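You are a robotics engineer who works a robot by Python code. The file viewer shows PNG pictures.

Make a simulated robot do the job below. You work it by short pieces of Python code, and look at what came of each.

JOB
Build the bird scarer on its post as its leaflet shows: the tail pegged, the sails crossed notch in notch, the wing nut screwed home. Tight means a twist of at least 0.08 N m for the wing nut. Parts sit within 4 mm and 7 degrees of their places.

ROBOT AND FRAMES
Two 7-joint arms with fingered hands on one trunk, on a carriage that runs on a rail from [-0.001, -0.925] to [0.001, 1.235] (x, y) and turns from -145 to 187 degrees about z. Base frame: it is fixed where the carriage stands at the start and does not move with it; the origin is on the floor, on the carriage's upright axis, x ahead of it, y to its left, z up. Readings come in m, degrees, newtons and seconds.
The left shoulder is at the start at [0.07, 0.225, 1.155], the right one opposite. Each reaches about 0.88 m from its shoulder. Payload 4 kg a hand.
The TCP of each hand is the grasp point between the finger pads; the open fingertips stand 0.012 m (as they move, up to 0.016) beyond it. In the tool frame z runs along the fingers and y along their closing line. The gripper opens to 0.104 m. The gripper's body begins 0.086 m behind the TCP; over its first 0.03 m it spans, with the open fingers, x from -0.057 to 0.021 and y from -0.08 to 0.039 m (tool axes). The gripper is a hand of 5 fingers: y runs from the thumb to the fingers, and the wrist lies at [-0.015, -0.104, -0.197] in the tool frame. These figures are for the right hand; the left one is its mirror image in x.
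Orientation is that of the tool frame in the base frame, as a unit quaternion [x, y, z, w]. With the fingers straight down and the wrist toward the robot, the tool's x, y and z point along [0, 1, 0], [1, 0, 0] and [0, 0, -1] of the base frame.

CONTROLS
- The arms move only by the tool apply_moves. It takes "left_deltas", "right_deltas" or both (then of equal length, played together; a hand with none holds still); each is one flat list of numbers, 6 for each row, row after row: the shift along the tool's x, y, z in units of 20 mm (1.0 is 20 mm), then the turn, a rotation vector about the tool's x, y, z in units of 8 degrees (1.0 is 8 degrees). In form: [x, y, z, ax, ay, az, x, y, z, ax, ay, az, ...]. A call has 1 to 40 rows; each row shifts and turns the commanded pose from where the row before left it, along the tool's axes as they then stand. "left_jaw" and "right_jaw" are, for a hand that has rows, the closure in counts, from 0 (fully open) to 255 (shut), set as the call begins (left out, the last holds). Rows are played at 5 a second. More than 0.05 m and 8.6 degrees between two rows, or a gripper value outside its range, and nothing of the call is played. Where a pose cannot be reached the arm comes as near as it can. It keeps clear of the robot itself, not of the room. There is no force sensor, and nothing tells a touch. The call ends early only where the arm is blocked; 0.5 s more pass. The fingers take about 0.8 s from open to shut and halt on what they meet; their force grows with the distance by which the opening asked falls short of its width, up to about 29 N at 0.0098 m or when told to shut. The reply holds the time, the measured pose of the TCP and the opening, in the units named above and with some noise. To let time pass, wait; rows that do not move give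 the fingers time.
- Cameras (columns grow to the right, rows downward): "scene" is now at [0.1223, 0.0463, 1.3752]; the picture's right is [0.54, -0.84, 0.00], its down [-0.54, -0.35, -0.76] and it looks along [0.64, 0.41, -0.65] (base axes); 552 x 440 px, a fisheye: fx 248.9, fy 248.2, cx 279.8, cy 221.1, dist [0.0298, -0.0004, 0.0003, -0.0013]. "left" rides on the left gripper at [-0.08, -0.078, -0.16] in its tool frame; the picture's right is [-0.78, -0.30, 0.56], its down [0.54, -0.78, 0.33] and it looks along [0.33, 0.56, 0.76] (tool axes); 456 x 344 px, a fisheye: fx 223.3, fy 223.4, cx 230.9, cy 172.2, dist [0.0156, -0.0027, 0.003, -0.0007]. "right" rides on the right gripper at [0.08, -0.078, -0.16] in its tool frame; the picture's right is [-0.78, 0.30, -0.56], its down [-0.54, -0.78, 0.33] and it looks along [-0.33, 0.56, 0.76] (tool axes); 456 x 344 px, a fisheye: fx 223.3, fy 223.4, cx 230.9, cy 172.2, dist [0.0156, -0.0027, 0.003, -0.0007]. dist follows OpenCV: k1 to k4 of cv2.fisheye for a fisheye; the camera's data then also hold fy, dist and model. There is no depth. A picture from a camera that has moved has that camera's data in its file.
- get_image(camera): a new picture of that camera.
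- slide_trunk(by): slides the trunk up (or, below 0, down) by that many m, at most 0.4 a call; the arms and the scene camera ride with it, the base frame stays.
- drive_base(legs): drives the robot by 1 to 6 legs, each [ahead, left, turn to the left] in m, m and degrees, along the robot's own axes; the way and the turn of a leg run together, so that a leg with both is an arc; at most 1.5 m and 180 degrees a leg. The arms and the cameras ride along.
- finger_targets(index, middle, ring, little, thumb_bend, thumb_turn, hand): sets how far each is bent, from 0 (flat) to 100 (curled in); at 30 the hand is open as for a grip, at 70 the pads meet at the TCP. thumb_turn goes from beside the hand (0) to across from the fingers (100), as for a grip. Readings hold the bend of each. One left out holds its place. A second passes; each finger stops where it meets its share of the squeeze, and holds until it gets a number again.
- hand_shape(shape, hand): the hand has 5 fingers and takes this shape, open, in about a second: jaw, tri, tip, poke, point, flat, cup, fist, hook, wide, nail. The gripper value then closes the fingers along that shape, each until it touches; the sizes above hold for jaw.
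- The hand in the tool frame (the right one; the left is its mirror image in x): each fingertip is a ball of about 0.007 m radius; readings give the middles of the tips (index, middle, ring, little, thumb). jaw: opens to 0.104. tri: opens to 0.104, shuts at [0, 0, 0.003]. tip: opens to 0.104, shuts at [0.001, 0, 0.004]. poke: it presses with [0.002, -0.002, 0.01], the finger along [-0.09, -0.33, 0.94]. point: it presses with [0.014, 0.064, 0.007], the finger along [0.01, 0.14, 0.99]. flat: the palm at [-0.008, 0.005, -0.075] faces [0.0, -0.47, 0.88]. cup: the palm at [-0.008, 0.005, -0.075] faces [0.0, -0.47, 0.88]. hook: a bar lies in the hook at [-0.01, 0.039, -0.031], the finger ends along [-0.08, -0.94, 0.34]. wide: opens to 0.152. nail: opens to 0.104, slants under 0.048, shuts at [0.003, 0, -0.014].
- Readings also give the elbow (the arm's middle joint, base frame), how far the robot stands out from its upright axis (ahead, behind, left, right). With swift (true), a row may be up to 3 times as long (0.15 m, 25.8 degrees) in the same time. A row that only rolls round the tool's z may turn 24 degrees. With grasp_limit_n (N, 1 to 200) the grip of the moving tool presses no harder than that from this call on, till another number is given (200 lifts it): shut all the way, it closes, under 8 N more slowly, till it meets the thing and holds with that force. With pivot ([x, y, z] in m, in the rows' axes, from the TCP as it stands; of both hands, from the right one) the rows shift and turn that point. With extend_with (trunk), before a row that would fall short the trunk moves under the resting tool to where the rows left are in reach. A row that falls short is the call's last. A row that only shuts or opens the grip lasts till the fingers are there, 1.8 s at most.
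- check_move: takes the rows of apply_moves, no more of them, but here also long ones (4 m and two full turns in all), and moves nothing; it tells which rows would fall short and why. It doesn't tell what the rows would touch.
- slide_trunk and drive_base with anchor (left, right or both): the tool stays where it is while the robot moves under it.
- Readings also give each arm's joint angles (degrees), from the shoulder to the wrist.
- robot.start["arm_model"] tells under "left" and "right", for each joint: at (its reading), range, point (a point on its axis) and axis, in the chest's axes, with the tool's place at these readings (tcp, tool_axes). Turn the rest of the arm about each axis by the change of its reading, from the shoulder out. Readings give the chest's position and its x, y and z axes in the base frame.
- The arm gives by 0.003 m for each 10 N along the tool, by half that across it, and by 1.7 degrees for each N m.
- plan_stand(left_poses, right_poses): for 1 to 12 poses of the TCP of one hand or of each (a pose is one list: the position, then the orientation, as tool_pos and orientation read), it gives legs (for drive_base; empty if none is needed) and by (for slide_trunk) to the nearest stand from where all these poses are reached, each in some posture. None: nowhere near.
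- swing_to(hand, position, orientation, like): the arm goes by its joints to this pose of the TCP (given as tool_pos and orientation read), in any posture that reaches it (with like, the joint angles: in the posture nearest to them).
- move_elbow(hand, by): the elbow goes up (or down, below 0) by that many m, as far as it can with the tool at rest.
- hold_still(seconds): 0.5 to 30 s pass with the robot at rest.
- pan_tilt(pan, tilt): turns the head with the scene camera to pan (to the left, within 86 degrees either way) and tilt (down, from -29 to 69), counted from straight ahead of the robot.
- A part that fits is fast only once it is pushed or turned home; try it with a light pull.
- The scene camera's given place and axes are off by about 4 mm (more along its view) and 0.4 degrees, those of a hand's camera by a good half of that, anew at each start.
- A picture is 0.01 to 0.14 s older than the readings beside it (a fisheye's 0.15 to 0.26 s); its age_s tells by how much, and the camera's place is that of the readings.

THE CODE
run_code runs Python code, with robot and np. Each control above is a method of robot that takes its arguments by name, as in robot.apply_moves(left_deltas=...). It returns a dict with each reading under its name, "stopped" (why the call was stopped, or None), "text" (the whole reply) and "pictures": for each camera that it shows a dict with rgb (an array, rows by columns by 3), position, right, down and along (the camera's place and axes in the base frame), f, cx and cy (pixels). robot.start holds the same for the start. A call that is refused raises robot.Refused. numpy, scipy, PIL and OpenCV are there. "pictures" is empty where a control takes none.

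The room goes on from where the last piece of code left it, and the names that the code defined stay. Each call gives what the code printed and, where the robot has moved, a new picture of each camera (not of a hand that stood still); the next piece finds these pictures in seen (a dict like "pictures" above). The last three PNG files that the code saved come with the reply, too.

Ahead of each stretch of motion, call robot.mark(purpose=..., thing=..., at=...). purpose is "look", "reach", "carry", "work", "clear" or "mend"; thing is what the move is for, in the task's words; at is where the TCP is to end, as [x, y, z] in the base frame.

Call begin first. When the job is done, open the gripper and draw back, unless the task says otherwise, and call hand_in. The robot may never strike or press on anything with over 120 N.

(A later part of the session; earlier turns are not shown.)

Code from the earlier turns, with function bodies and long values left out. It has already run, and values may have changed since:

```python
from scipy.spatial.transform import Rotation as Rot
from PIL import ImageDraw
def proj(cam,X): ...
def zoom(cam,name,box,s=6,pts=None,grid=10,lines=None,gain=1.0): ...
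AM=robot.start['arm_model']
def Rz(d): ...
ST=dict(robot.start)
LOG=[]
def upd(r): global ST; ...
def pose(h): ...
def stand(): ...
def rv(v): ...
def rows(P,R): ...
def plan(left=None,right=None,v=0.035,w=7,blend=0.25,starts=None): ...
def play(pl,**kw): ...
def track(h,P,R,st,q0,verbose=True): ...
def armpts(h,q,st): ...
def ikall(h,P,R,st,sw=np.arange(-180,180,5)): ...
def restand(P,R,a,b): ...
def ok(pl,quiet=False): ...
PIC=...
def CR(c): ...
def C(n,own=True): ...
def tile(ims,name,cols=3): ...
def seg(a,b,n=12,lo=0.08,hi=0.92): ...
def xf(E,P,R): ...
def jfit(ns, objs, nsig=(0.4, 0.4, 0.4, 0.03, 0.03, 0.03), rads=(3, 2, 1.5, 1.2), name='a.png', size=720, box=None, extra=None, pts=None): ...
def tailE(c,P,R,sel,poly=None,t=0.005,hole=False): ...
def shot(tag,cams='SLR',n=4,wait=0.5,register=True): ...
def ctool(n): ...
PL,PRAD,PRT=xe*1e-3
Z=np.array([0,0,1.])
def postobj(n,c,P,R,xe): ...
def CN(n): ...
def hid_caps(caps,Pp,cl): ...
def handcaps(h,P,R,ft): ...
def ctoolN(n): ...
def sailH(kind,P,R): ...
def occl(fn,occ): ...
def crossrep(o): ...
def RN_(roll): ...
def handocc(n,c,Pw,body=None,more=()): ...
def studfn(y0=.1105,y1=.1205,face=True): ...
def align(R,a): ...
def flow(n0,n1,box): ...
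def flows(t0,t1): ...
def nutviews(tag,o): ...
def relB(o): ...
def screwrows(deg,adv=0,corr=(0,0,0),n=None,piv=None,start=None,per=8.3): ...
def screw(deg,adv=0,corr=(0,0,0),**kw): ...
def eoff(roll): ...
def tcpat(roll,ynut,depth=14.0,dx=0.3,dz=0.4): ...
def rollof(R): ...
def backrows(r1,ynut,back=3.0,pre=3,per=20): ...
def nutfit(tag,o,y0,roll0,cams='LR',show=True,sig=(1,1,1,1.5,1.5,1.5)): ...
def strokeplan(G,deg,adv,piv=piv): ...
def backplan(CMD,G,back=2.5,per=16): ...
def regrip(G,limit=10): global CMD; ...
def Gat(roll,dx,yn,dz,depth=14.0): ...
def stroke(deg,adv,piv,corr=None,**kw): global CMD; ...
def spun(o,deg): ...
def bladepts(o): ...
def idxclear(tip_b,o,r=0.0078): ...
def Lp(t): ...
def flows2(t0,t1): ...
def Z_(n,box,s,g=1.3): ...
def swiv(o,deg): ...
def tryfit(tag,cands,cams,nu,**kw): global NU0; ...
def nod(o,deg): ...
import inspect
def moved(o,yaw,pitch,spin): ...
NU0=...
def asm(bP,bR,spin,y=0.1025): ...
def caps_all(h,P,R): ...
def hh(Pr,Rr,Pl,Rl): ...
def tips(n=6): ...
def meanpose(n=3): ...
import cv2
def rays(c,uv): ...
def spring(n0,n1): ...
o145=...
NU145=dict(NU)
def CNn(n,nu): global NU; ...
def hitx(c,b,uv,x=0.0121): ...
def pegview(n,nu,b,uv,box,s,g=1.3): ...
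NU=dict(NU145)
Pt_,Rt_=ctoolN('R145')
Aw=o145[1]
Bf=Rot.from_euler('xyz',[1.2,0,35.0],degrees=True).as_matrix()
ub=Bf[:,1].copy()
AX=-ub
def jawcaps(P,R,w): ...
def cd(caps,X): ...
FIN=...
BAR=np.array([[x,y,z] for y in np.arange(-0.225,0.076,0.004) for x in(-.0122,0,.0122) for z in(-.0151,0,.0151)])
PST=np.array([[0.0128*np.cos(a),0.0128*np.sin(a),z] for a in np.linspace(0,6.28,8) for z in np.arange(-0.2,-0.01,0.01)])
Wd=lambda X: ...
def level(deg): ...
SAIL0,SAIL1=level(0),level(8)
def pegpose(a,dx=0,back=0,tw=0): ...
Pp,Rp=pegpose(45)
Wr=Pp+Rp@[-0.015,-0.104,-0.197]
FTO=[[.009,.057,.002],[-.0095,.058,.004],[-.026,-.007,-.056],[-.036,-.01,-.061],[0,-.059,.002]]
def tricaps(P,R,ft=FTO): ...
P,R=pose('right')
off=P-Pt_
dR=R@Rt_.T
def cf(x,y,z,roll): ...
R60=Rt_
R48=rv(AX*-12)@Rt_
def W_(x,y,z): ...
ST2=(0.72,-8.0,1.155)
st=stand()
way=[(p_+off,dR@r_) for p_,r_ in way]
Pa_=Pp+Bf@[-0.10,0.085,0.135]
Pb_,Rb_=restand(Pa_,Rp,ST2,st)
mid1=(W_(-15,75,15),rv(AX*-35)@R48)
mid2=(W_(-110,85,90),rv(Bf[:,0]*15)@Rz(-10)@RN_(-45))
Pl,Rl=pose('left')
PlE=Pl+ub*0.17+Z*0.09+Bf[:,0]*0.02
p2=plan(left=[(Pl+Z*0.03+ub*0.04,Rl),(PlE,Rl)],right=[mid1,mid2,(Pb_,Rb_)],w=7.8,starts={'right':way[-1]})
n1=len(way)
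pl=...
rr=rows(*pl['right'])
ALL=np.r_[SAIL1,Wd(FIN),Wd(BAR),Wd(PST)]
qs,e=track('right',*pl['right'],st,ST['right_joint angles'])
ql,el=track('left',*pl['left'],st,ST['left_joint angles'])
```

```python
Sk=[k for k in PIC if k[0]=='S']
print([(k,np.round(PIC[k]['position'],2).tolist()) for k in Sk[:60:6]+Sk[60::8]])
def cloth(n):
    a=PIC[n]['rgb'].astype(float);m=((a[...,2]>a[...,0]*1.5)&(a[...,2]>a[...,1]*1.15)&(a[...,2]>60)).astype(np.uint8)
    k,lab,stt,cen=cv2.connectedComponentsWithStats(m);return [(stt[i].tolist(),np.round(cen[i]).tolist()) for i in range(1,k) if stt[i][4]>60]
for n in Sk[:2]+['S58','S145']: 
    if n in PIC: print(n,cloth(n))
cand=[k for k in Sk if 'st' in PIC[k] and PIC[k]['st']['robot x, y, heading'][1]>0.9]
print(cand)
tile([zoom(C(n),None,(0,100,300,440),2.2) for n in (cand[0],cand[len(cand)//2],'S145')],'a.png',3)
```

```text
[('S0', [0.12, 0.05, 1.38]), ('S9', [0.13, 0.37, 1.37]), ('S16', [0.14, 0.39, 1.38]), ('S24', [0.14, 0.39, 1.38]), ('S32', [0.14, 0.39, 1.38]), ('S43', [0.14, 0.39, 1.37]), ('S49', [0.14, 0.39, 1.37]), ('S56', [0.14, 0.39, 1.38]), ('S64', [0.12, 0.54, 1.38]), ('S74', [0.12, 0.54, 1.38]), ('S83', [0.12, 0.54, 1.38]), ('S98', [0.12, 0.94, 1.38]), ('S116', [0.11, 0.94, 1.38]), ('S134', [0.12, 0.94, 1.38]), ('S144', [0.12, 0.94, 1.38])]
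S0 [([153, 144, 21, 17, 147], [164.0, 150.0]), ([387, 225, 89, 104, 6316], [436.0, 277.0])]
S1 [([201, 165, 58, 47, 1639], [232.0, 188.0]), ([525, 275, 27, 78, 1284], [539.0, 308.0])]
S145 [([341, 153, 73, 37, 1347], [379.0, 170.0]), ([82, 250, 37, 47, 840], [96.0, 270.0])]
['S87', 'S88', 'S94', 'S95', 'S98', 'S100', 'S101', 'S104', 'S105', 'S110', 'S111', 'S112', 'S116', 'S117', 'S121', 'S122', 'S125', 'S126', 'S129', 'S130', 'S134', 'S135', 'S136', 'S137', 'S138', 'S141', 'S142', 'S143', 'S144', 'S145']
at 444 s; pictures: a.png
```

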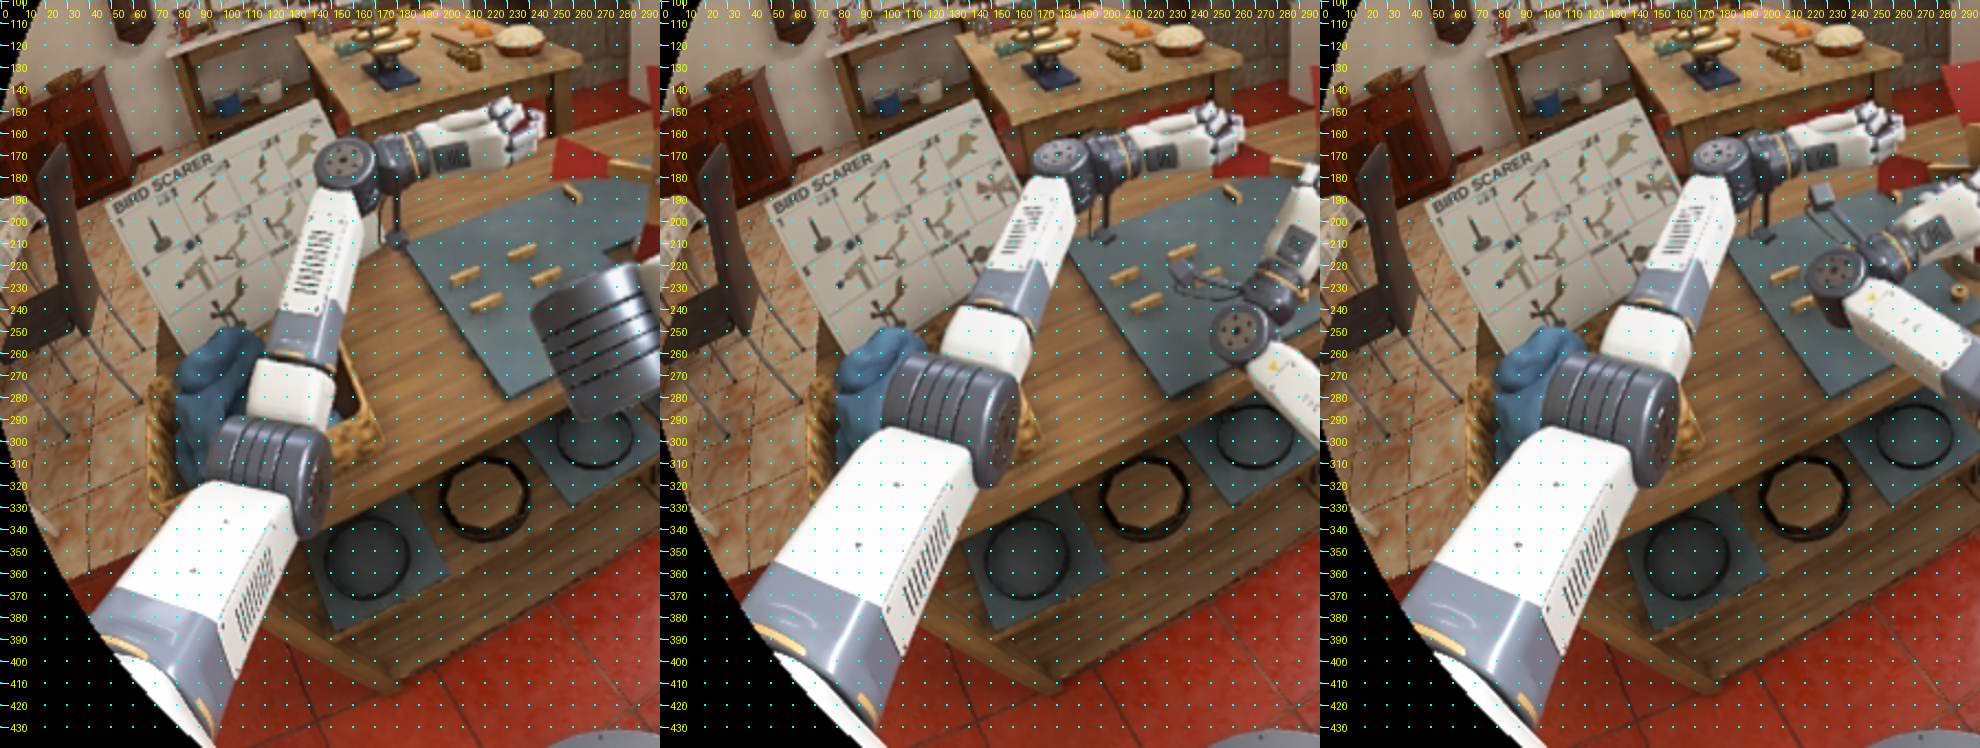

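```python
c=C('S87')
for uv,z in (((150,315),0.824),((172,300),0.824),((68,325),0.90)):
    d=CR(c)@rays(c,np.array([uv],float))[0];print(uv,np.round(c['position']+d*(z-c['position'][2])/d[2],3))
PlE=Pl+ub*0.11+Z*0.10+Bf[:,0]*0.03
p2=plan(left=[(Pl+Z*0.03+ub*0.03,Rl),(PlE,Rl)],right=[mid1,mid2,(Pb_,Rb_)],w=7.8,starts={'right':way[-1]})
pl={'right':(np.r_[[w[0] for w in way],p2['right'][0][1:]],np.r_[[w[1] for w in way],p2['right'][1][1:]]),'left':(np.r_[[Pl]*n1,p2['left'][0][1:]],np.r_[[Rl]*n1,p2['left'][1][1:]])}
ql,el=track('left',*pl['left'],st,ST['left_joint angles']);print('left elbow end',np.round(armpts('left',ql[-1],st)[3],2),'after drive clear',cd(caps_all('left',*restand(PlE,Rl,st,ST2)),ALL))
assert ok(pl) and armpts('left',ql[-1],st)[3][2]>0.97
pa={'right':(pl['right'][0][:n1-2],pl['right'][1][:n1-2])}
pb={h:(pl[h][0][n1-3:],pl[h][1][n1-3:]) for h in pl}
robot.mark(purpose='mend',thing='sails',at=way[11][0].tolist())
r=play(pa,right_jaw=0);print(r['stopped'])
shot('146','LR',wait=0)
tile([Z_('R146',(100,100,340,300),4,1.3),Z_('L146',(150,0,350,200),4,1.2)],'c.png',2)
o146=tryfit('146',[spun(o145,8),spun(o145,6.5),spun(o145,9)],'LR',NU145,rads=(4,3,2,1.5,1.2),sig=(1.5,1.5,1.5,2.5,2.5,2.5),bsig=(1,1,1,1.5,1.5,1.5));NU146=dict(NU);crossrep(o146)
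```

```text
(150, 315) [0.559 1.037 0.824]
(172, 300) [0.574 0.963 0.824]
(68, 325) [0.577 1.249 0.9  ]
left elbow end [0.45 1.07 1.  ] after drive clear 120
right 35 rows ok
left 35 rows ok
right at [0.5928 0.5191 1.0262] err mm [-1.3 -0.8  0.2] deg [0.2 0.1 0.1] w 0.0991 q [  60.   -1.  -65.   46.  -60. -101.  144.]
None
L146 9 [-0.08  0.2   0.   -0.06 -0.02  0.03] [1.   0.99 1.   0.05 0.06 0.05]
R146 0 [0. 0. 0. 0. 0. 0.] [1.   1.   1.   0.06 0.06 0.06]
retry
  L146 235 / 263 med 0.26;  R146 240 / 282 med 0.27;
 nuis {'L146': [4.2, -0.4, 3.0, 0.1, 0.0, 0.4], 'R146': [4.6, -2.5, 1.1, -0.1, -0.1, 0.1]}
 pose [0.6488 0.4292 1.0341] [ 0.76  4.31 36.  ] []
 pose [0.5883 0.5159 1.037 ] [-87.13   2.25  34.28] []
 pose [0.588  0.5158 1.0354] [-63.88 -85.99   8.91] []
 pose [0.6464 0.4352 0.824 ] [ 0. -0. -0.] [-0.6]
sail 0 centre in body mm [  1.79 105.66   1.67] normal lean x,z [1.61 2.24] long axis deg 2.08 world -2.25
sail 1 centre in body mm [  1.59 105.72   0.04] normal lean x,z [0.88 1.07] long axis deg 90.74 world 85.99
B in A frame mm [-0.26  1.62 -0.01] cross angle -88.63 lean [-0.77  1.14]
at 447 s; pictures: scene, right, c.png, a.png
```

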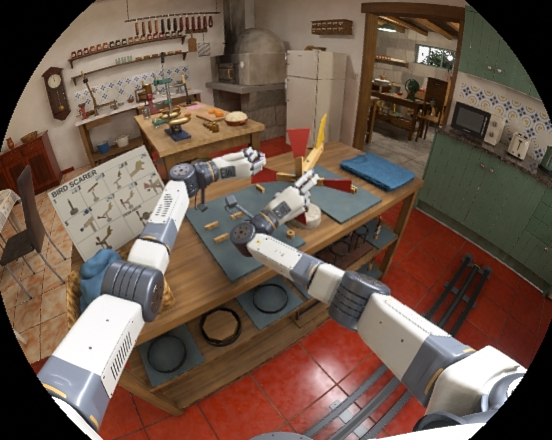

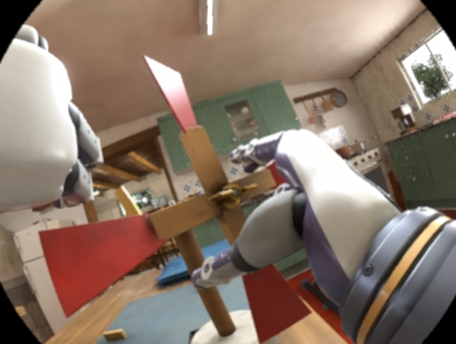

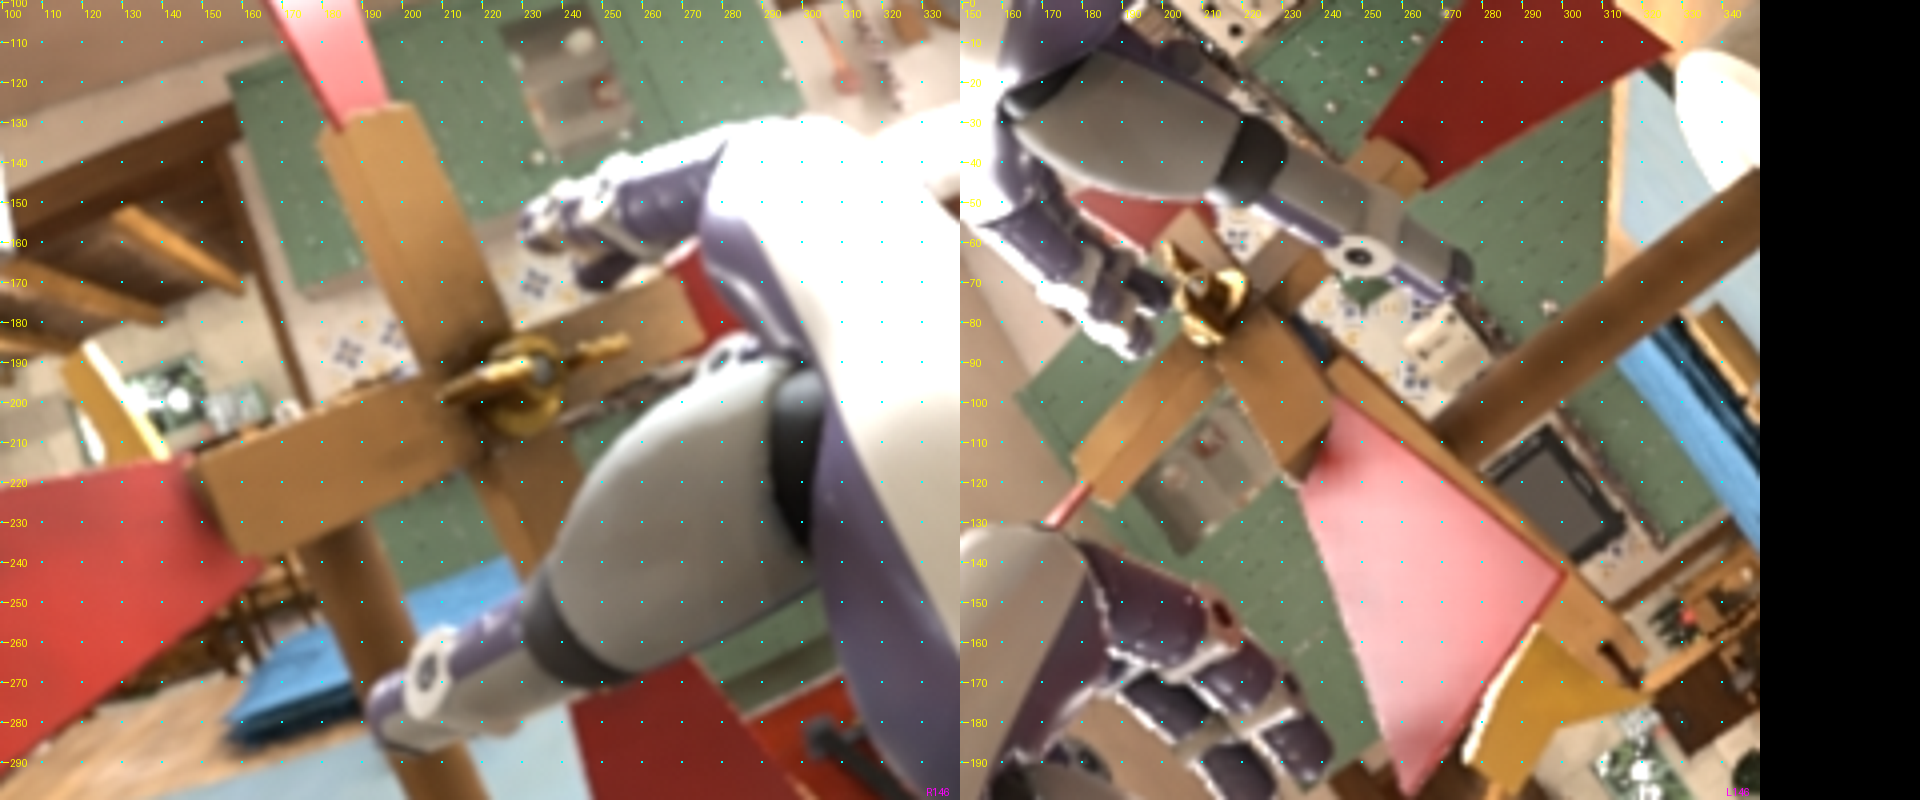

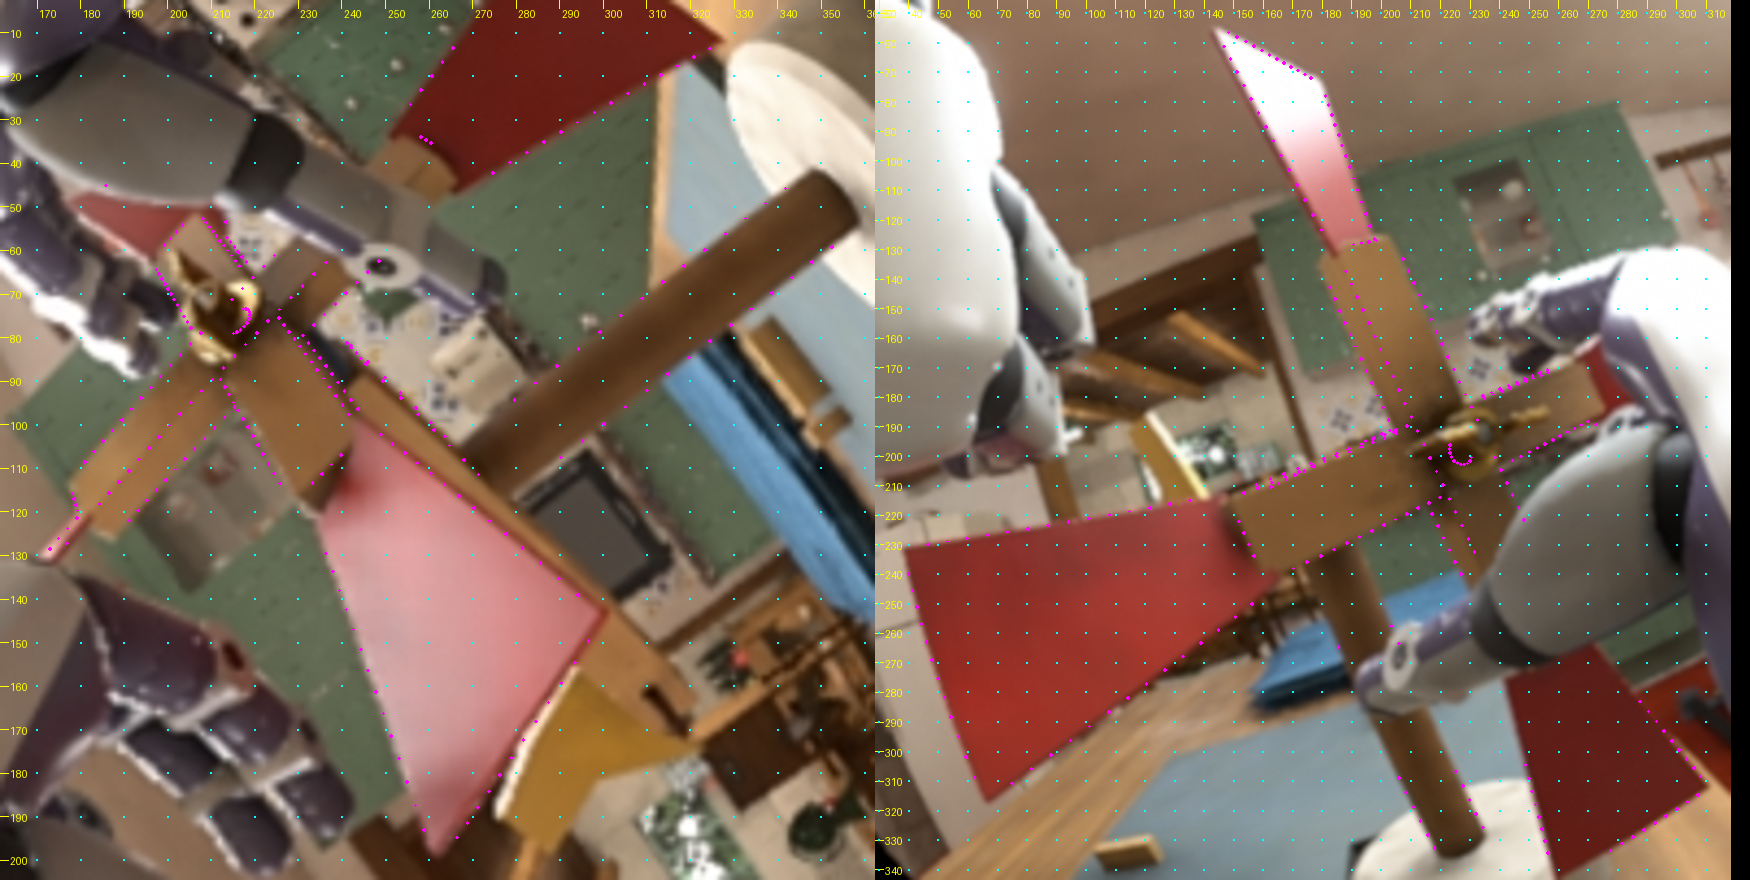

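```python
robot.mark(purpose='clear',thing='sails',at=Pb_.tolist())
assert ok(pb)
r=play(pb,left_jaw=0);print(r['stopped'],ST['left_elbow'],ST['right_elbow'])
shot('147','SLR',wait=0)
tile([zoom(C(k+'147'),None,(0,0,456,344) if k!='S' else (150,60,450,286),2.1 if k!='S' else 3.19,gain=1.1) for k in 'SLR'],'c.png',2)
```

```text
right 23 rows ok
left 23 rows ok
right at [0.4339 0.3925 1.1713] err mm [-0.1  0.5 -0.8] deg [-0.  -0.  -0.1] w 0.0991 q [ 92.  54. -64.  93.  60. -74. -21.]
left at [0.6826 0.7002 1.189 ] err mm [-1.2  1.3  1.1] deg [ 0.   0.1 -0.2] w 0.1028 q [  61.   15.  -21.   74.   94.  -54. -137.]
None [0.4696, 1.1074, 1.0122] [0.0191, 0.4485, 1.1742]
S147 764 [-2.25  0.83 -0.35  0.1   0.04 -0.08] [0.44 0.25 0.44 0.01 0.02 0.01]
L147 62 [ 0.02  0.32  0.13 -0.1  -0.04  0.06] [0.97 0.94 0.99 0.04 0.05 0.04]
R147 391 [-1.93 -1.31 -0.27 -0.04 -0.   -0.12] [0.36 0.36 0.39 0.02 0.02 0.02]
at 453 s; pictures: scene, right, left, c.png
```

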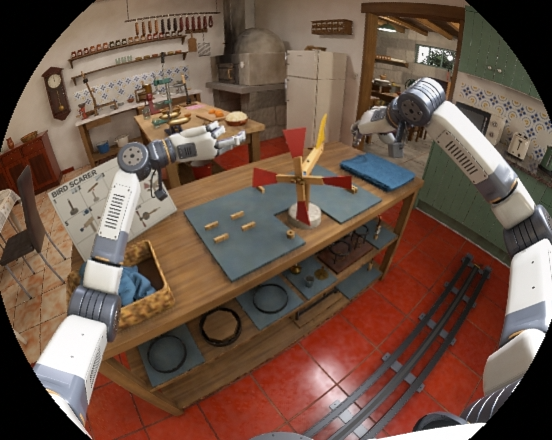

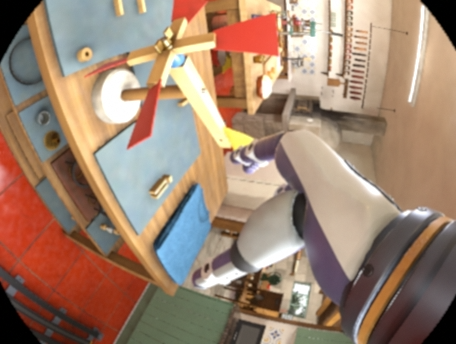

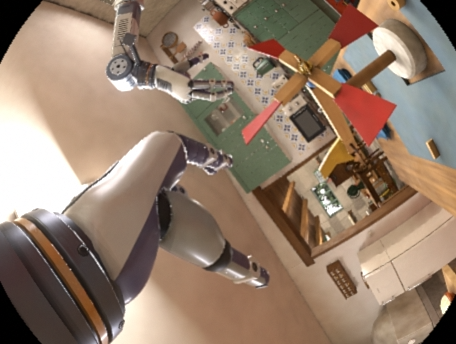

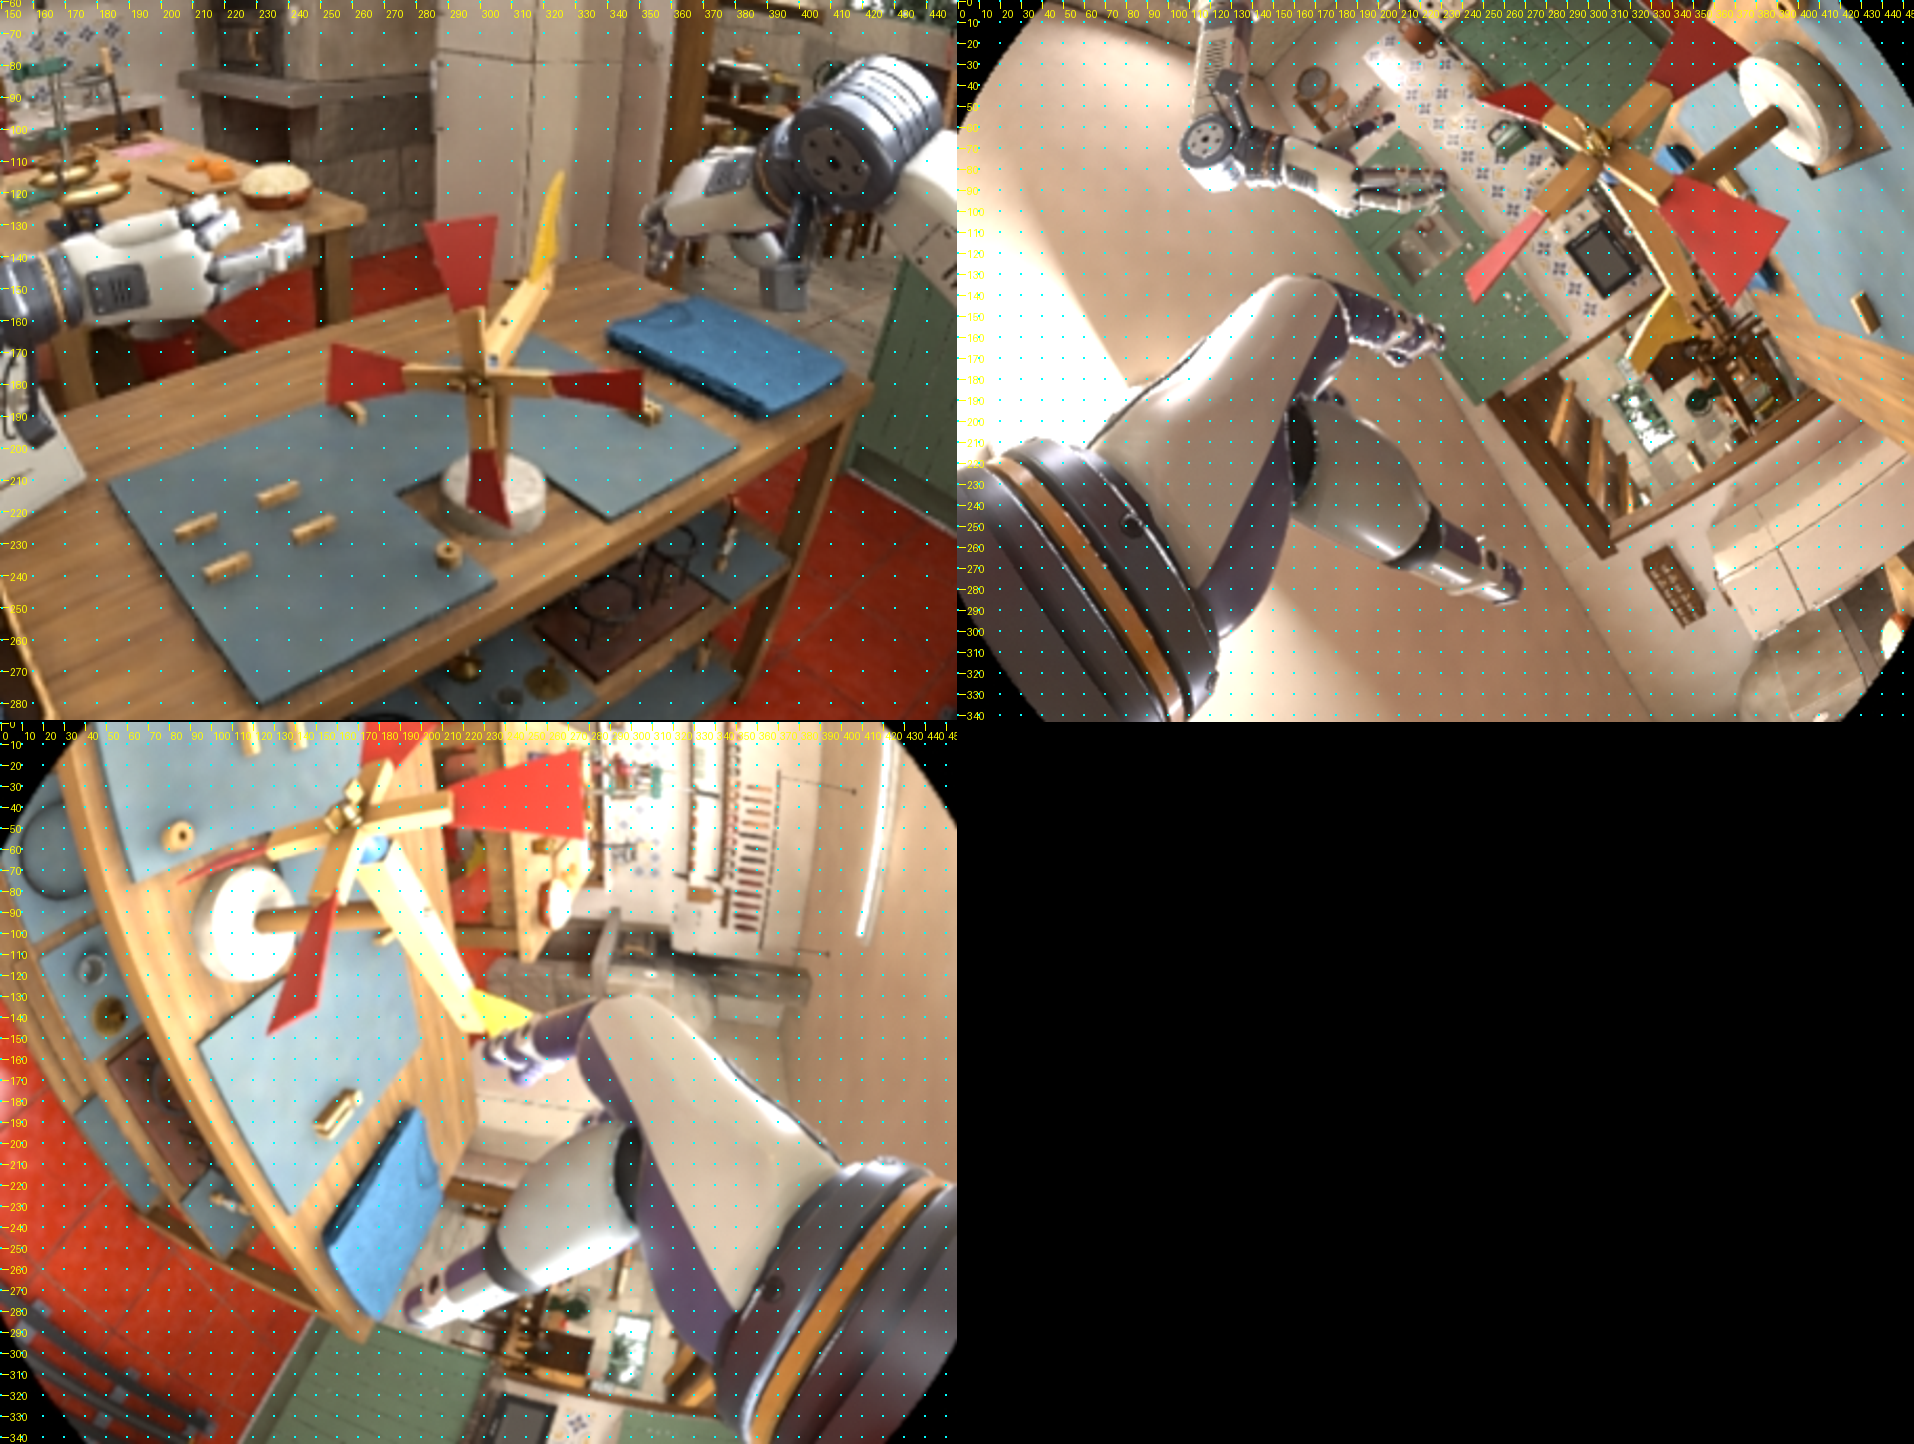

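```python
import linecache
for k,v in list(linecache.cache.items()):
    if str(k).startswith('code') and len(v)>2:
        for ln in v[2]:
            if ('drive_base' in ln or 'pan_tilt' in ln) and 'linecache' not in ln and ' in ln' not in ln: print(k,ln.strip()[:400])
print(robot.plan_stand(right_poses=[Pp.tolist()+Rot.from_matrix(Rp).as_quat().tolist()])['text'][:500])
```

```text
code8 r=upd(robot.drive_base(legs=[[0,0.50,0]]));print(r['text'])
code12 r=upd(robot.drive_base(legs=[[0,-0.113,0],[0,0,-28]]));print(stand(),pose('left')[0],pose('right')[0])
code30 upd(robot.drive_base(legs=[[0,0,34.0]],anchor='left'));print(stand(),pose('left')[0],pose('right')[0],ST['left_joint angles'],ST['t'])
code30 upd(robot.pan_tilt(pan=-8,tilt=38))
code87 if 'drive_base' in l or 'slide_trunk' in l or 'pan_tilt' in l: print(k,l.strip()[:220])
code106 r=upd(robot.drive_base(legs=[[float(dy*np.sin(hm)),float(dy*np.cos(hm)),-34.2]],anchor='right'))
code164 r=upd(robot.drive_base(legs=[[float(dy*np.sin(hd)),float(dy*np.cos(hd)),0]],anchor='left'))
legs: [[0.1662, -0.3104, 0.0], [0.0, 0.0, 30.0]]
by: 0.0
at 453 s; pictures: scene
```

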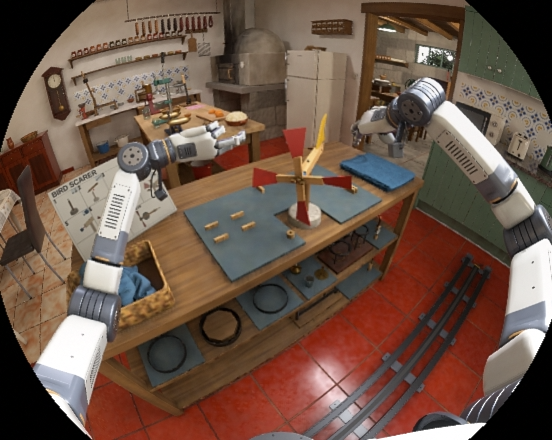

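```python
st=stand();dy=ST2[0]-st[0];dh=ST2[1]-st[1];hm=np.radians(st[1]+dh/2)
for t in np.linspace(0,1,6):
    s_=(st[0]+t*dy,st[1]+t*dh,st[2]);pL,rL=restand(*pose('left'),st,s_);ol=armpts('left',np.array(ST['left_joint angles']),s_)
    assert cd(caps_all('left',pL,rL)+[(ol[3],ol[5],.05)],ALL)>80
robot.mark(purpose='mend',thing='peg',at=Pa_.tolist())
r=upd(robot.drive_base(legs=[[float(dy*np.sin(hm)),float(dy*np.cos(hm)),float(dh)]]));print(r['stopped'],stand(),pose('right')[0],pose('left')[0])
r=upd(robot.hand_shape(shape='jaw',hand='right'));print(ST['right_shape'],ST['right_gripper_width'],np.round(np.array(ST['right_fingertips'])*1000).tolist(),ST['t'])
shot('148','SLR',wait=0)
tile([zoom(C(k+'148'),None,(0,0,456,344) if k!='S' else (200,60,500,286),2.1 if k!='S' else 3.19,gain=1.0) for k in 'SLR'],'c.png',2)
```

```text
None (0.7273, -7.9, 1.1574) [0.6244 0.2957 1.1723] [0.7493 0.6704 1.1881]
jaw 0.1041 [[6.0, 59.0, 3.0], [-12.0, 59.0, 4.0], [-28.0, 54.0, 2.0], [-44.0, 47.0, -14.0], [0.0, -60.0, 3.0]] 455.6
S148 1270 [-1.61  0.74  0.71  0.06  0.01 -0.05] [0.32 0.16 0.26 0.01 0.01 0.01]
L148 200 [ 0.28 -1.09 -0.23 -0.05 -0.08 -0.15] [0.93 0.62 0.92 0.03 0.04 0.03]
R148 686 [-1.83 -3.06  0.29 -0.01  0.   -0.02] [0.33 0.25 0.42 0.01 0.01 0.01]
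at 456 s; pictures: scene, right, left, c.png
```

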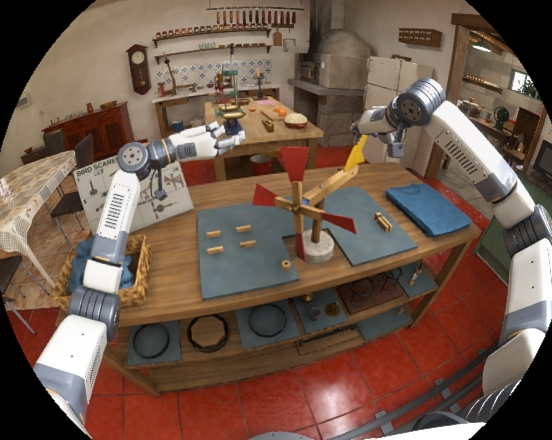

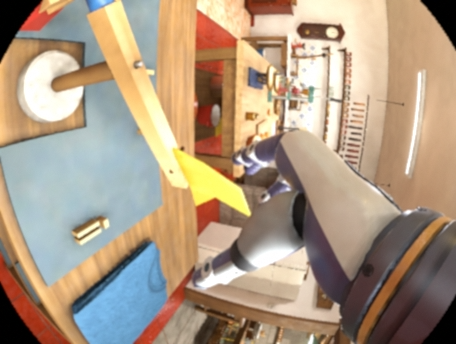

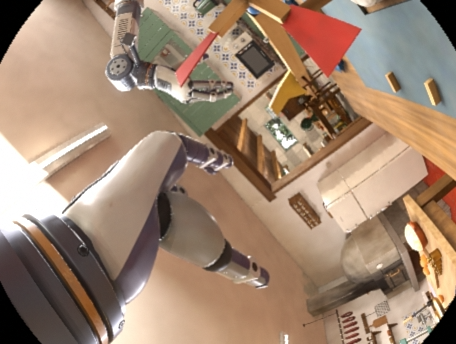

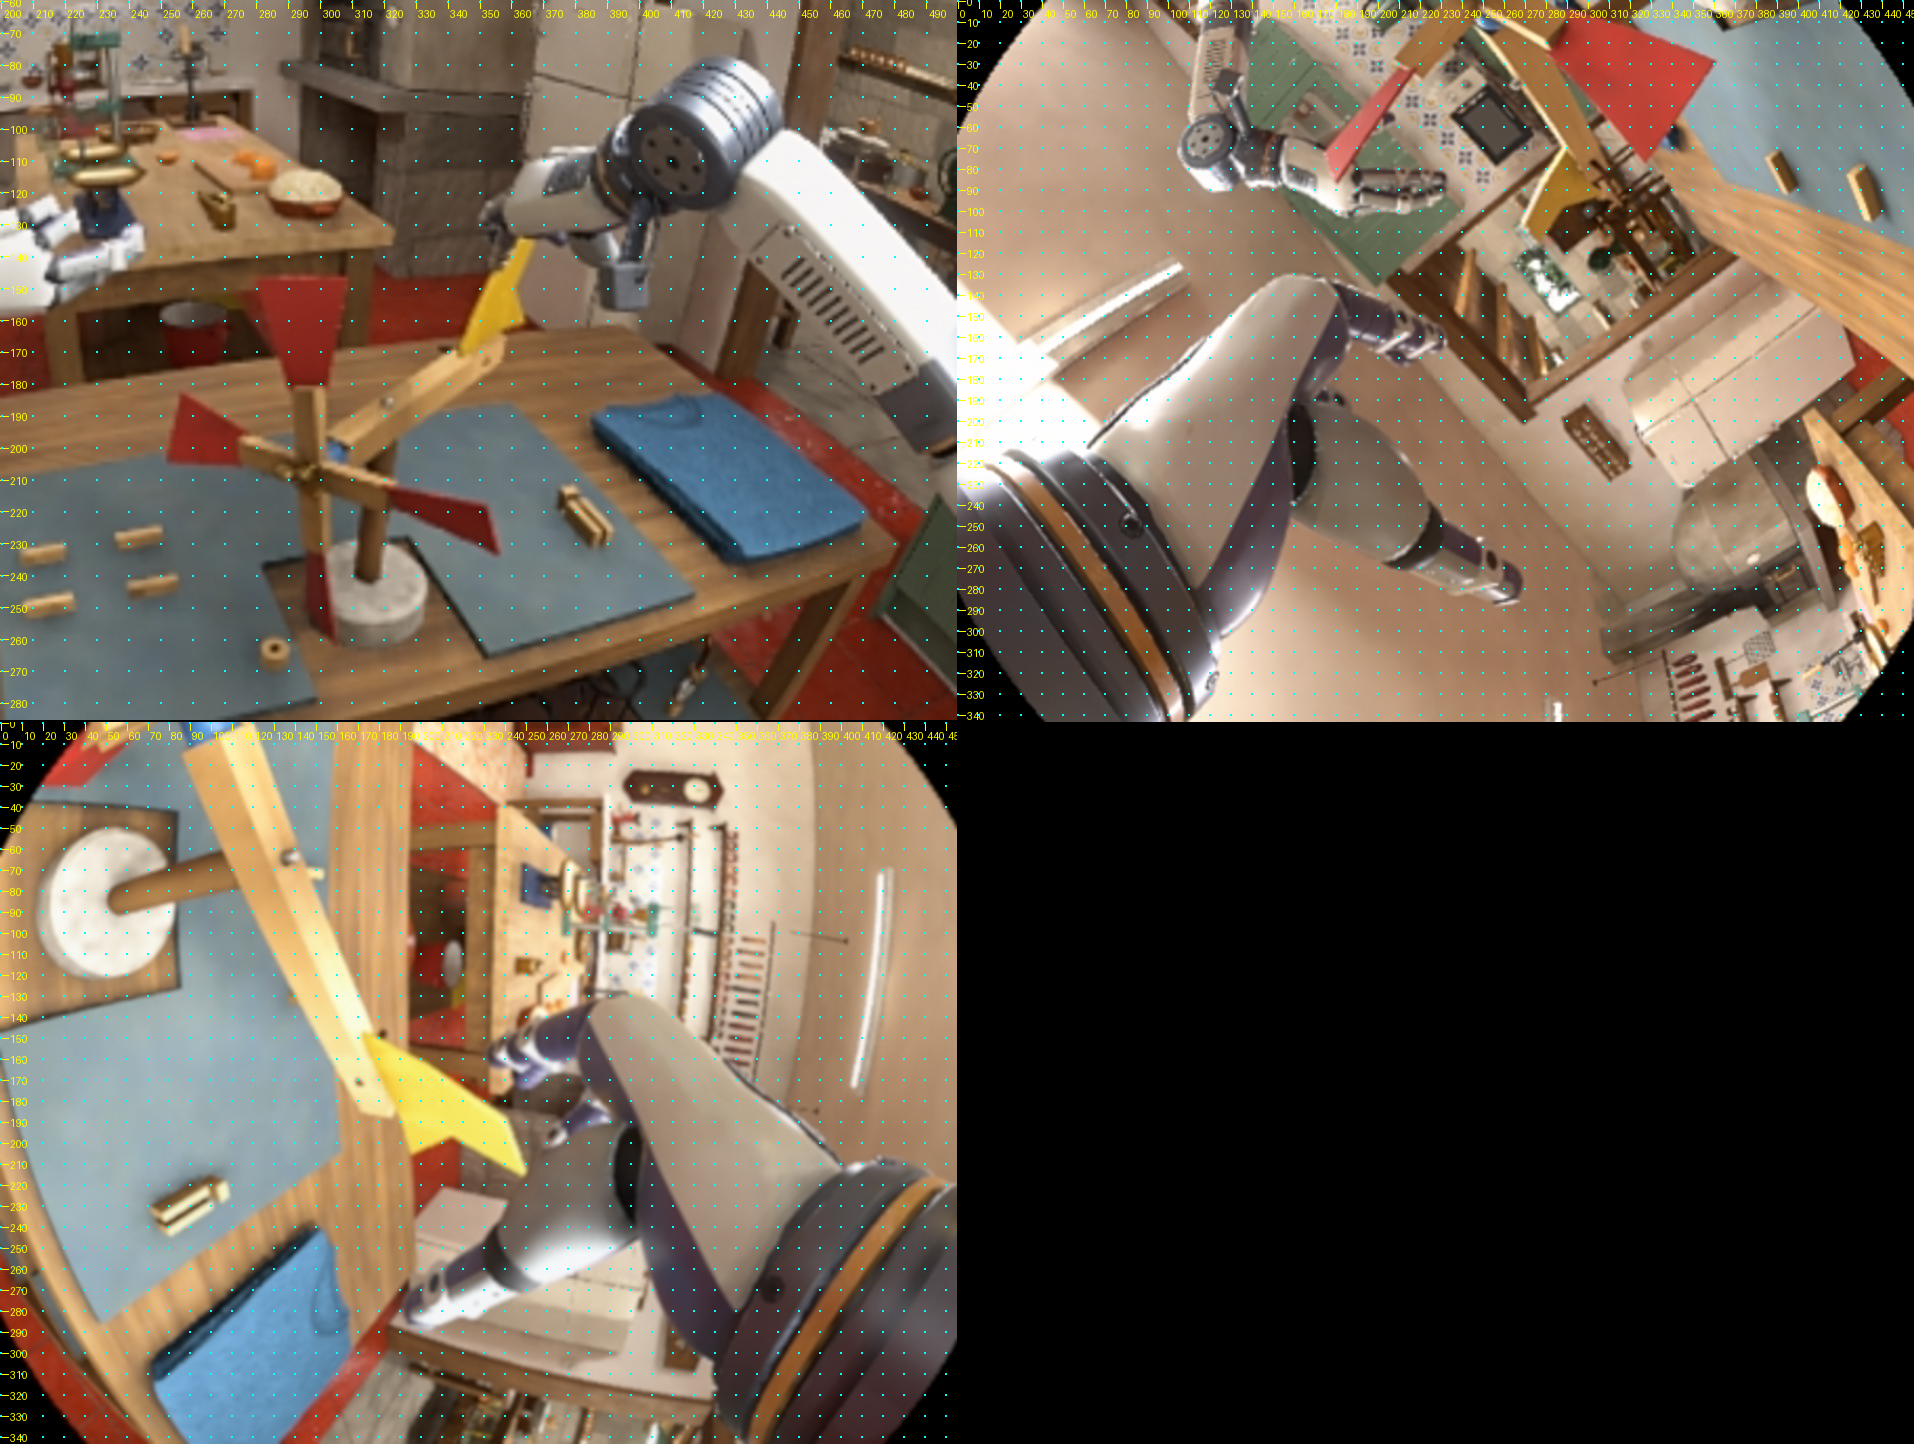

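```python
def bodyfull(n,c,P,R,xe,ya=0.07):
    cl=R.T@(c['position']-P);w,h=.0121,.0151;E=[];ye=-0.225
    vis={'x':np.sign(cl[0]) if abs(cl[0])>w else 0,'z':np.sign(cl[2]) if abs(cl[2])>h else 0}
    for sx in (1,-1):
        for sz in (1,-1):
            if sx==vis['x'] or sz==vis['z']: E.append(seg([sx*w,ya,sz*h],[sx*w,-0.22 if sx==vis['x'] else -0.125,sz*h],36,0,1))
    if vis['x']: 
        E.append(seg([vis['x']*w,ye,-h],[vis['x']*w,ye,h],7,.15,.85));E.append(seg([vis['x']*w,.075,-h],[vis['x']*w,.075,h],6,.15,.85))
    return xf(E,P,R)
def hideR(n,c,Pw):
    s=PIC[n]['st'];Pq,Rq=(ctool(n) if n[0]=='R' else (np.array(s['right_tool_pos']),Rot.from_quat(s['right_orientation']).as_matrix()))
    return hid_caps(jawcaps(Pq,Rq,s['right_gripper_width']),Pw,c['position'])
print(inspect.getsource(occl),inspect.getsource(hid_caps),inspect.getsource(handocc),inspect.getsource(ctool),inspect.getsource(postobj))
```

```text
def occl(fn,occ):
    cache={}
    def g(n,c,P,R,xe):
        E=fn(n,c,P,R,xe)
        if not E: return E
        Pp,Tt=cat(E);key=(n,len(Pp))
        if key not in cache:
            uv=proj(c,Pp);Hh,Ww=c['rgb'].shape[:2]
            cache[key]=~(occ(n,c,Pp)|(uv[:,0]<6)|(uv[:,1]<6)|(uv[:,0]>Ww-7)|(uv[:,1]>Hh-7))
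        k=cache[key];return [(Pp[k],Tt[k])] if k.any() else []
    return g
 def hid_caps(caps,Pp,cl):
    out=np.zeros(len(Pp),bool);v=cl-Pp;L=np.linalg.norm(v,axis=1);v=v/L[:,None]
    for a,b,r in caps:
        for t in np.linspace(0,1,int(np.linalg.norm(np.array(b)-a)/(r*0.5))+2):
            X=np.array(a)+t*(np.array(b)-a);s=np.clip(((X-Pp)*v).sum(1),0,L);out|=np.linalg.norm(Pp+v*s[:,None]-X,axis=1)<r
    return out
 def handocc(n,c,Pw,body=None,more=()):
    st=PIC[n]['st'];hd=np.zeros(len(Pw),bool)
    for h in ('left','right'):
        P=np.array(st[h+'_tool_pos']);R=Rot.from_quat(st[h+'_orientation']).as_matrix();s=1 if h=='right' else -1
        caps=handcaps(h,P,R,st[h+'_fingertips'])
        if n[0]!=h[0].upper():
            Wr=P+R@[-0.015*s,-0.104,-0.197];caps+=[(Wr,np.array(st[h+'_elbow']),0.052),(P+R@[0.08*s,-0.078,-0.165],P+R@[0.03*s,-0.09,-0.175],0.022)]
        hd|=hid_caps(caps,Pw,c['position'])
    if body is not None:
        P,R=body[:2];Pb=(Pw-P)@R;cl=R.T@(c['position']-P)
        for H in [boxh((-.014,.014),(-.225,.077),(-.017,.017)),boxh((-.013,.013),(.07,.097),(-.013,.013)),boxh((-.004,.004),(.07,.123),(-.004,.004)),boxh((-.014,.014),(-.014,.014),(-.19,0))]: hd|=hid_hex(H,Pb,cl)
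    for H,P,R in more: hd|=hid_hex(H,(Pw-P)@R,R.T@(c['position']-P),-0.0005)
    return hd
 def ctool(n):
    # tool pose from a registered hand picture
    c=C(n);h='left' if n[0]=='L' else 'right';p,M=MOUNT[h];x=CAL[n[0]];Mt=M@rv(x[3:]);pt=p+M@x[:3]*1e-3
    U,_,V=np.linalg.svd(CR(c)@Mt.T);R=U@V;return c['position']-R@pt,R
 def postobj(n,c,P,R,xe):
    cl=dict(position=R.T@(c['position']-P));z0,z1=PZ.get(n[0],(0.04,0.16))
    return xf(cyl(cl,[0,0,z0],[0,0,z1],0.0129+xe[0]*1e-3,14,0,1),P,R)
at 456 s; pictures: none, as the robot has not moved
```

```python
def tailfit(tag,b,cams='RS',rads=(5,4,3,2,1.5,1.2),bsig=(4,4,2,2,2,3),sails=None,tail=None,nu=None):
    global NU0
    NU0={k[0]:v for k,v in (nu or {}).items()}
    H=[h for s in (sails or []) for h in sailH(*s)]
    oc=lambda n,c,Pw:handocc(n,c,Pw,None,H)|(hideR(n,c,Pw) if n[0]=='R' else False)
    tp=tail or (b[0]+b[1]@[0,-0.18,0],b[1])
    objs=[(b[0],b[1],bsig,occl(bodyfull,oc)),(tp[0],tp[1],(4,4,3,2.5,2.5,2.5),occl(lambda n,c,P,R,xe:tailE(c,P,R,[(0,.15,.88),1,2,3,4]),oc))]
    return jfit([k+tag for k in cams],objs,rads=rads,name='a.png',size=950)
b0=(np.array([0.6468,0.4335,1.0338]),Rot.from_euler('xyz',[1.0,2,35.6],degrees=True).as_matrix())
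SA=[(1,*o146[1][:2]),(-1,*o146[2][:2])]
t148=tailfit('148',b0,'RS',sails=SA);NU148=dict(NU)
b=t148[0];print('tail in body',np.round(b[1].T@(t148[1][0]-b[0])*1000,1),np.round(Rot.from_matrix(b[1].T@t148[1][1]).as_rotvec(degrees=True),1))
```

```text
S148 152 / 160 med 0.07;
 nuis {'R148': [-0.0, -0.0, -0.0, -0.0, -0.0, -0.0], 'S148': [0.0, -0.2, 0.2, -0.0, -0.0, -0.0]}
 pose [0.649  0.4321 1.0347] [ 1.91  0.01 34.59] []
 pose [0.7496 0.2853 1.0301] [ 3.81  0.13 34.44] []
tail in body [  -0.5 -178.1    1.3] [ 1.9  0.1 -0.2]
at 456 s; pictures: a.png
```

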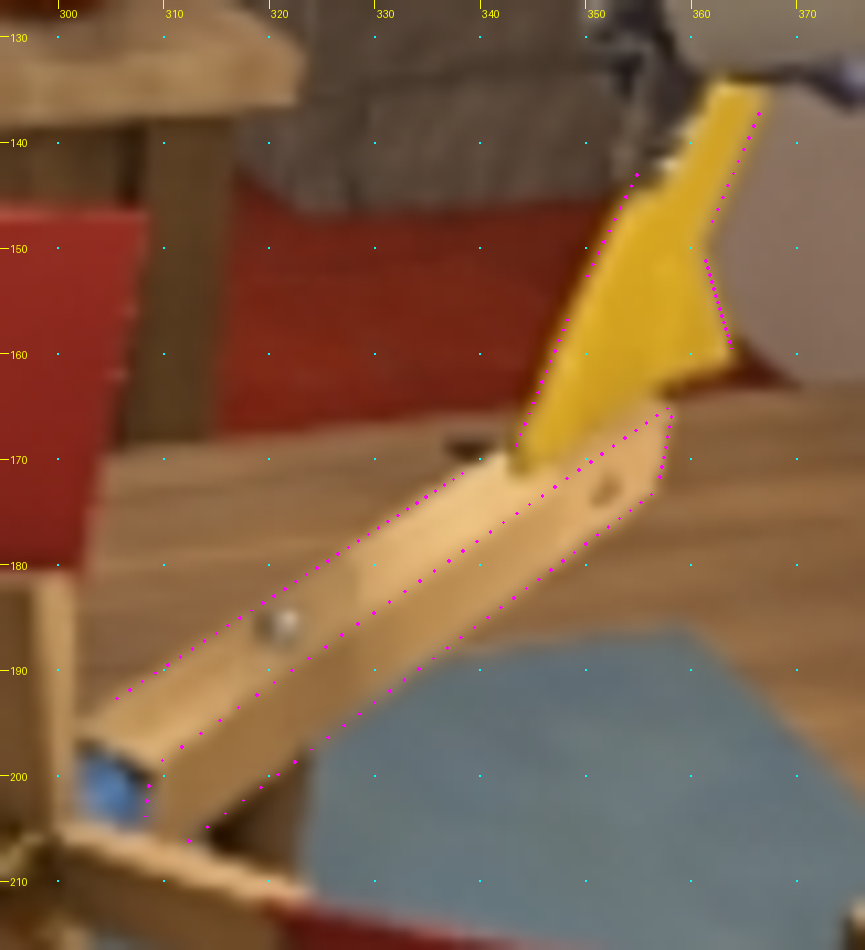

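```python
def hideR(n,c,Pw):
    s=PIC[n]['st'];return hid_caps(jawcaps(*ctool(n),s['right_gripper_width'])[:-2],Pw,c['position'])
t148=tailfit('148',t148[0][:2],'RS',sails=SA,tail=t148[1][:2]);NU148=dict(NU)
b=t148[0];print('tail in body',np.round(b[1].T@(t148[1][0]-b[0])*1000,1),np.round(Rot.from_matrix(b[1].T@t148[1][1]).as_rotvec(degrees=True),1))
Pt_,Rt_=ctoolN('R148');P,R=pose('right');print('reading-true',np.round((P-Pt_)*1000,1),np.round(Rot.from_matrix(R@Rt_.T).as_rotvec(degrees=True),2))
def pegdraw(n,b,xs,r=14,s=22,g=1.0,yz=(-0.18,0)):
    c=CN(n);u,v=np.round(proj(c,b[0]+b[1]@[0,*yz])[0]).astype(int);box=(u-r,v-r,u+r,v+r)
    im=zoom(c,None,box,s,gain=g);D=ImageDraw.Draw(im)
    for x_ in xs:
        X=np.array([[x_*1e-3,yz[0]+PRAD*np.cos(a),yz[1]+PRAD*np.sin(a)] for a in np.linspace(0,2*np.pi,12)])@b[1].T+b[0]
        for u,v in proj(c,X):
            x=(u-box[0]+0.5)*s;y=(v-box[1]+0.5)*s;D.ellipse((x-1.5,y-1.5,x+1.5,y+1.5),fill=(0,200,0) if abs(abs(x_)-12.1)<.1 else (255,0,255))
    return im
tile([pegdraw('R148',b,(-12.1,-27.4,27.4,39.5),22,20),pegdraw('S148',b,(-12.1,-27.4,27.4,39.5),16,27)],'b.png',2)
```

```text
R148 176 / 186 med 0.07;  S148 157 / 162 med 0.07;
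 nuis {'R148': [0.3, -1.1, -0.1, -0.0, -0.0, -0.1], 'S148': [-0.0, 0.2, -0.1, 0.0, 0.0, 0.0]}
 pose [0.6508 0.4308 1.0341] [ 2.16 -0.73 34.63] []
 pose [0.7483 0.2847 1.0301] [ 3.61  0.84 34.38] []
tail in body [  -2.9 -175.7    2.6] [ 1.4  1.6 -0.3]
reading-true [ 0.3 -4.5  2.1] [ 0.13  0.03 -0.1 ]
at 456 s; pictures: a.png, b.png
```

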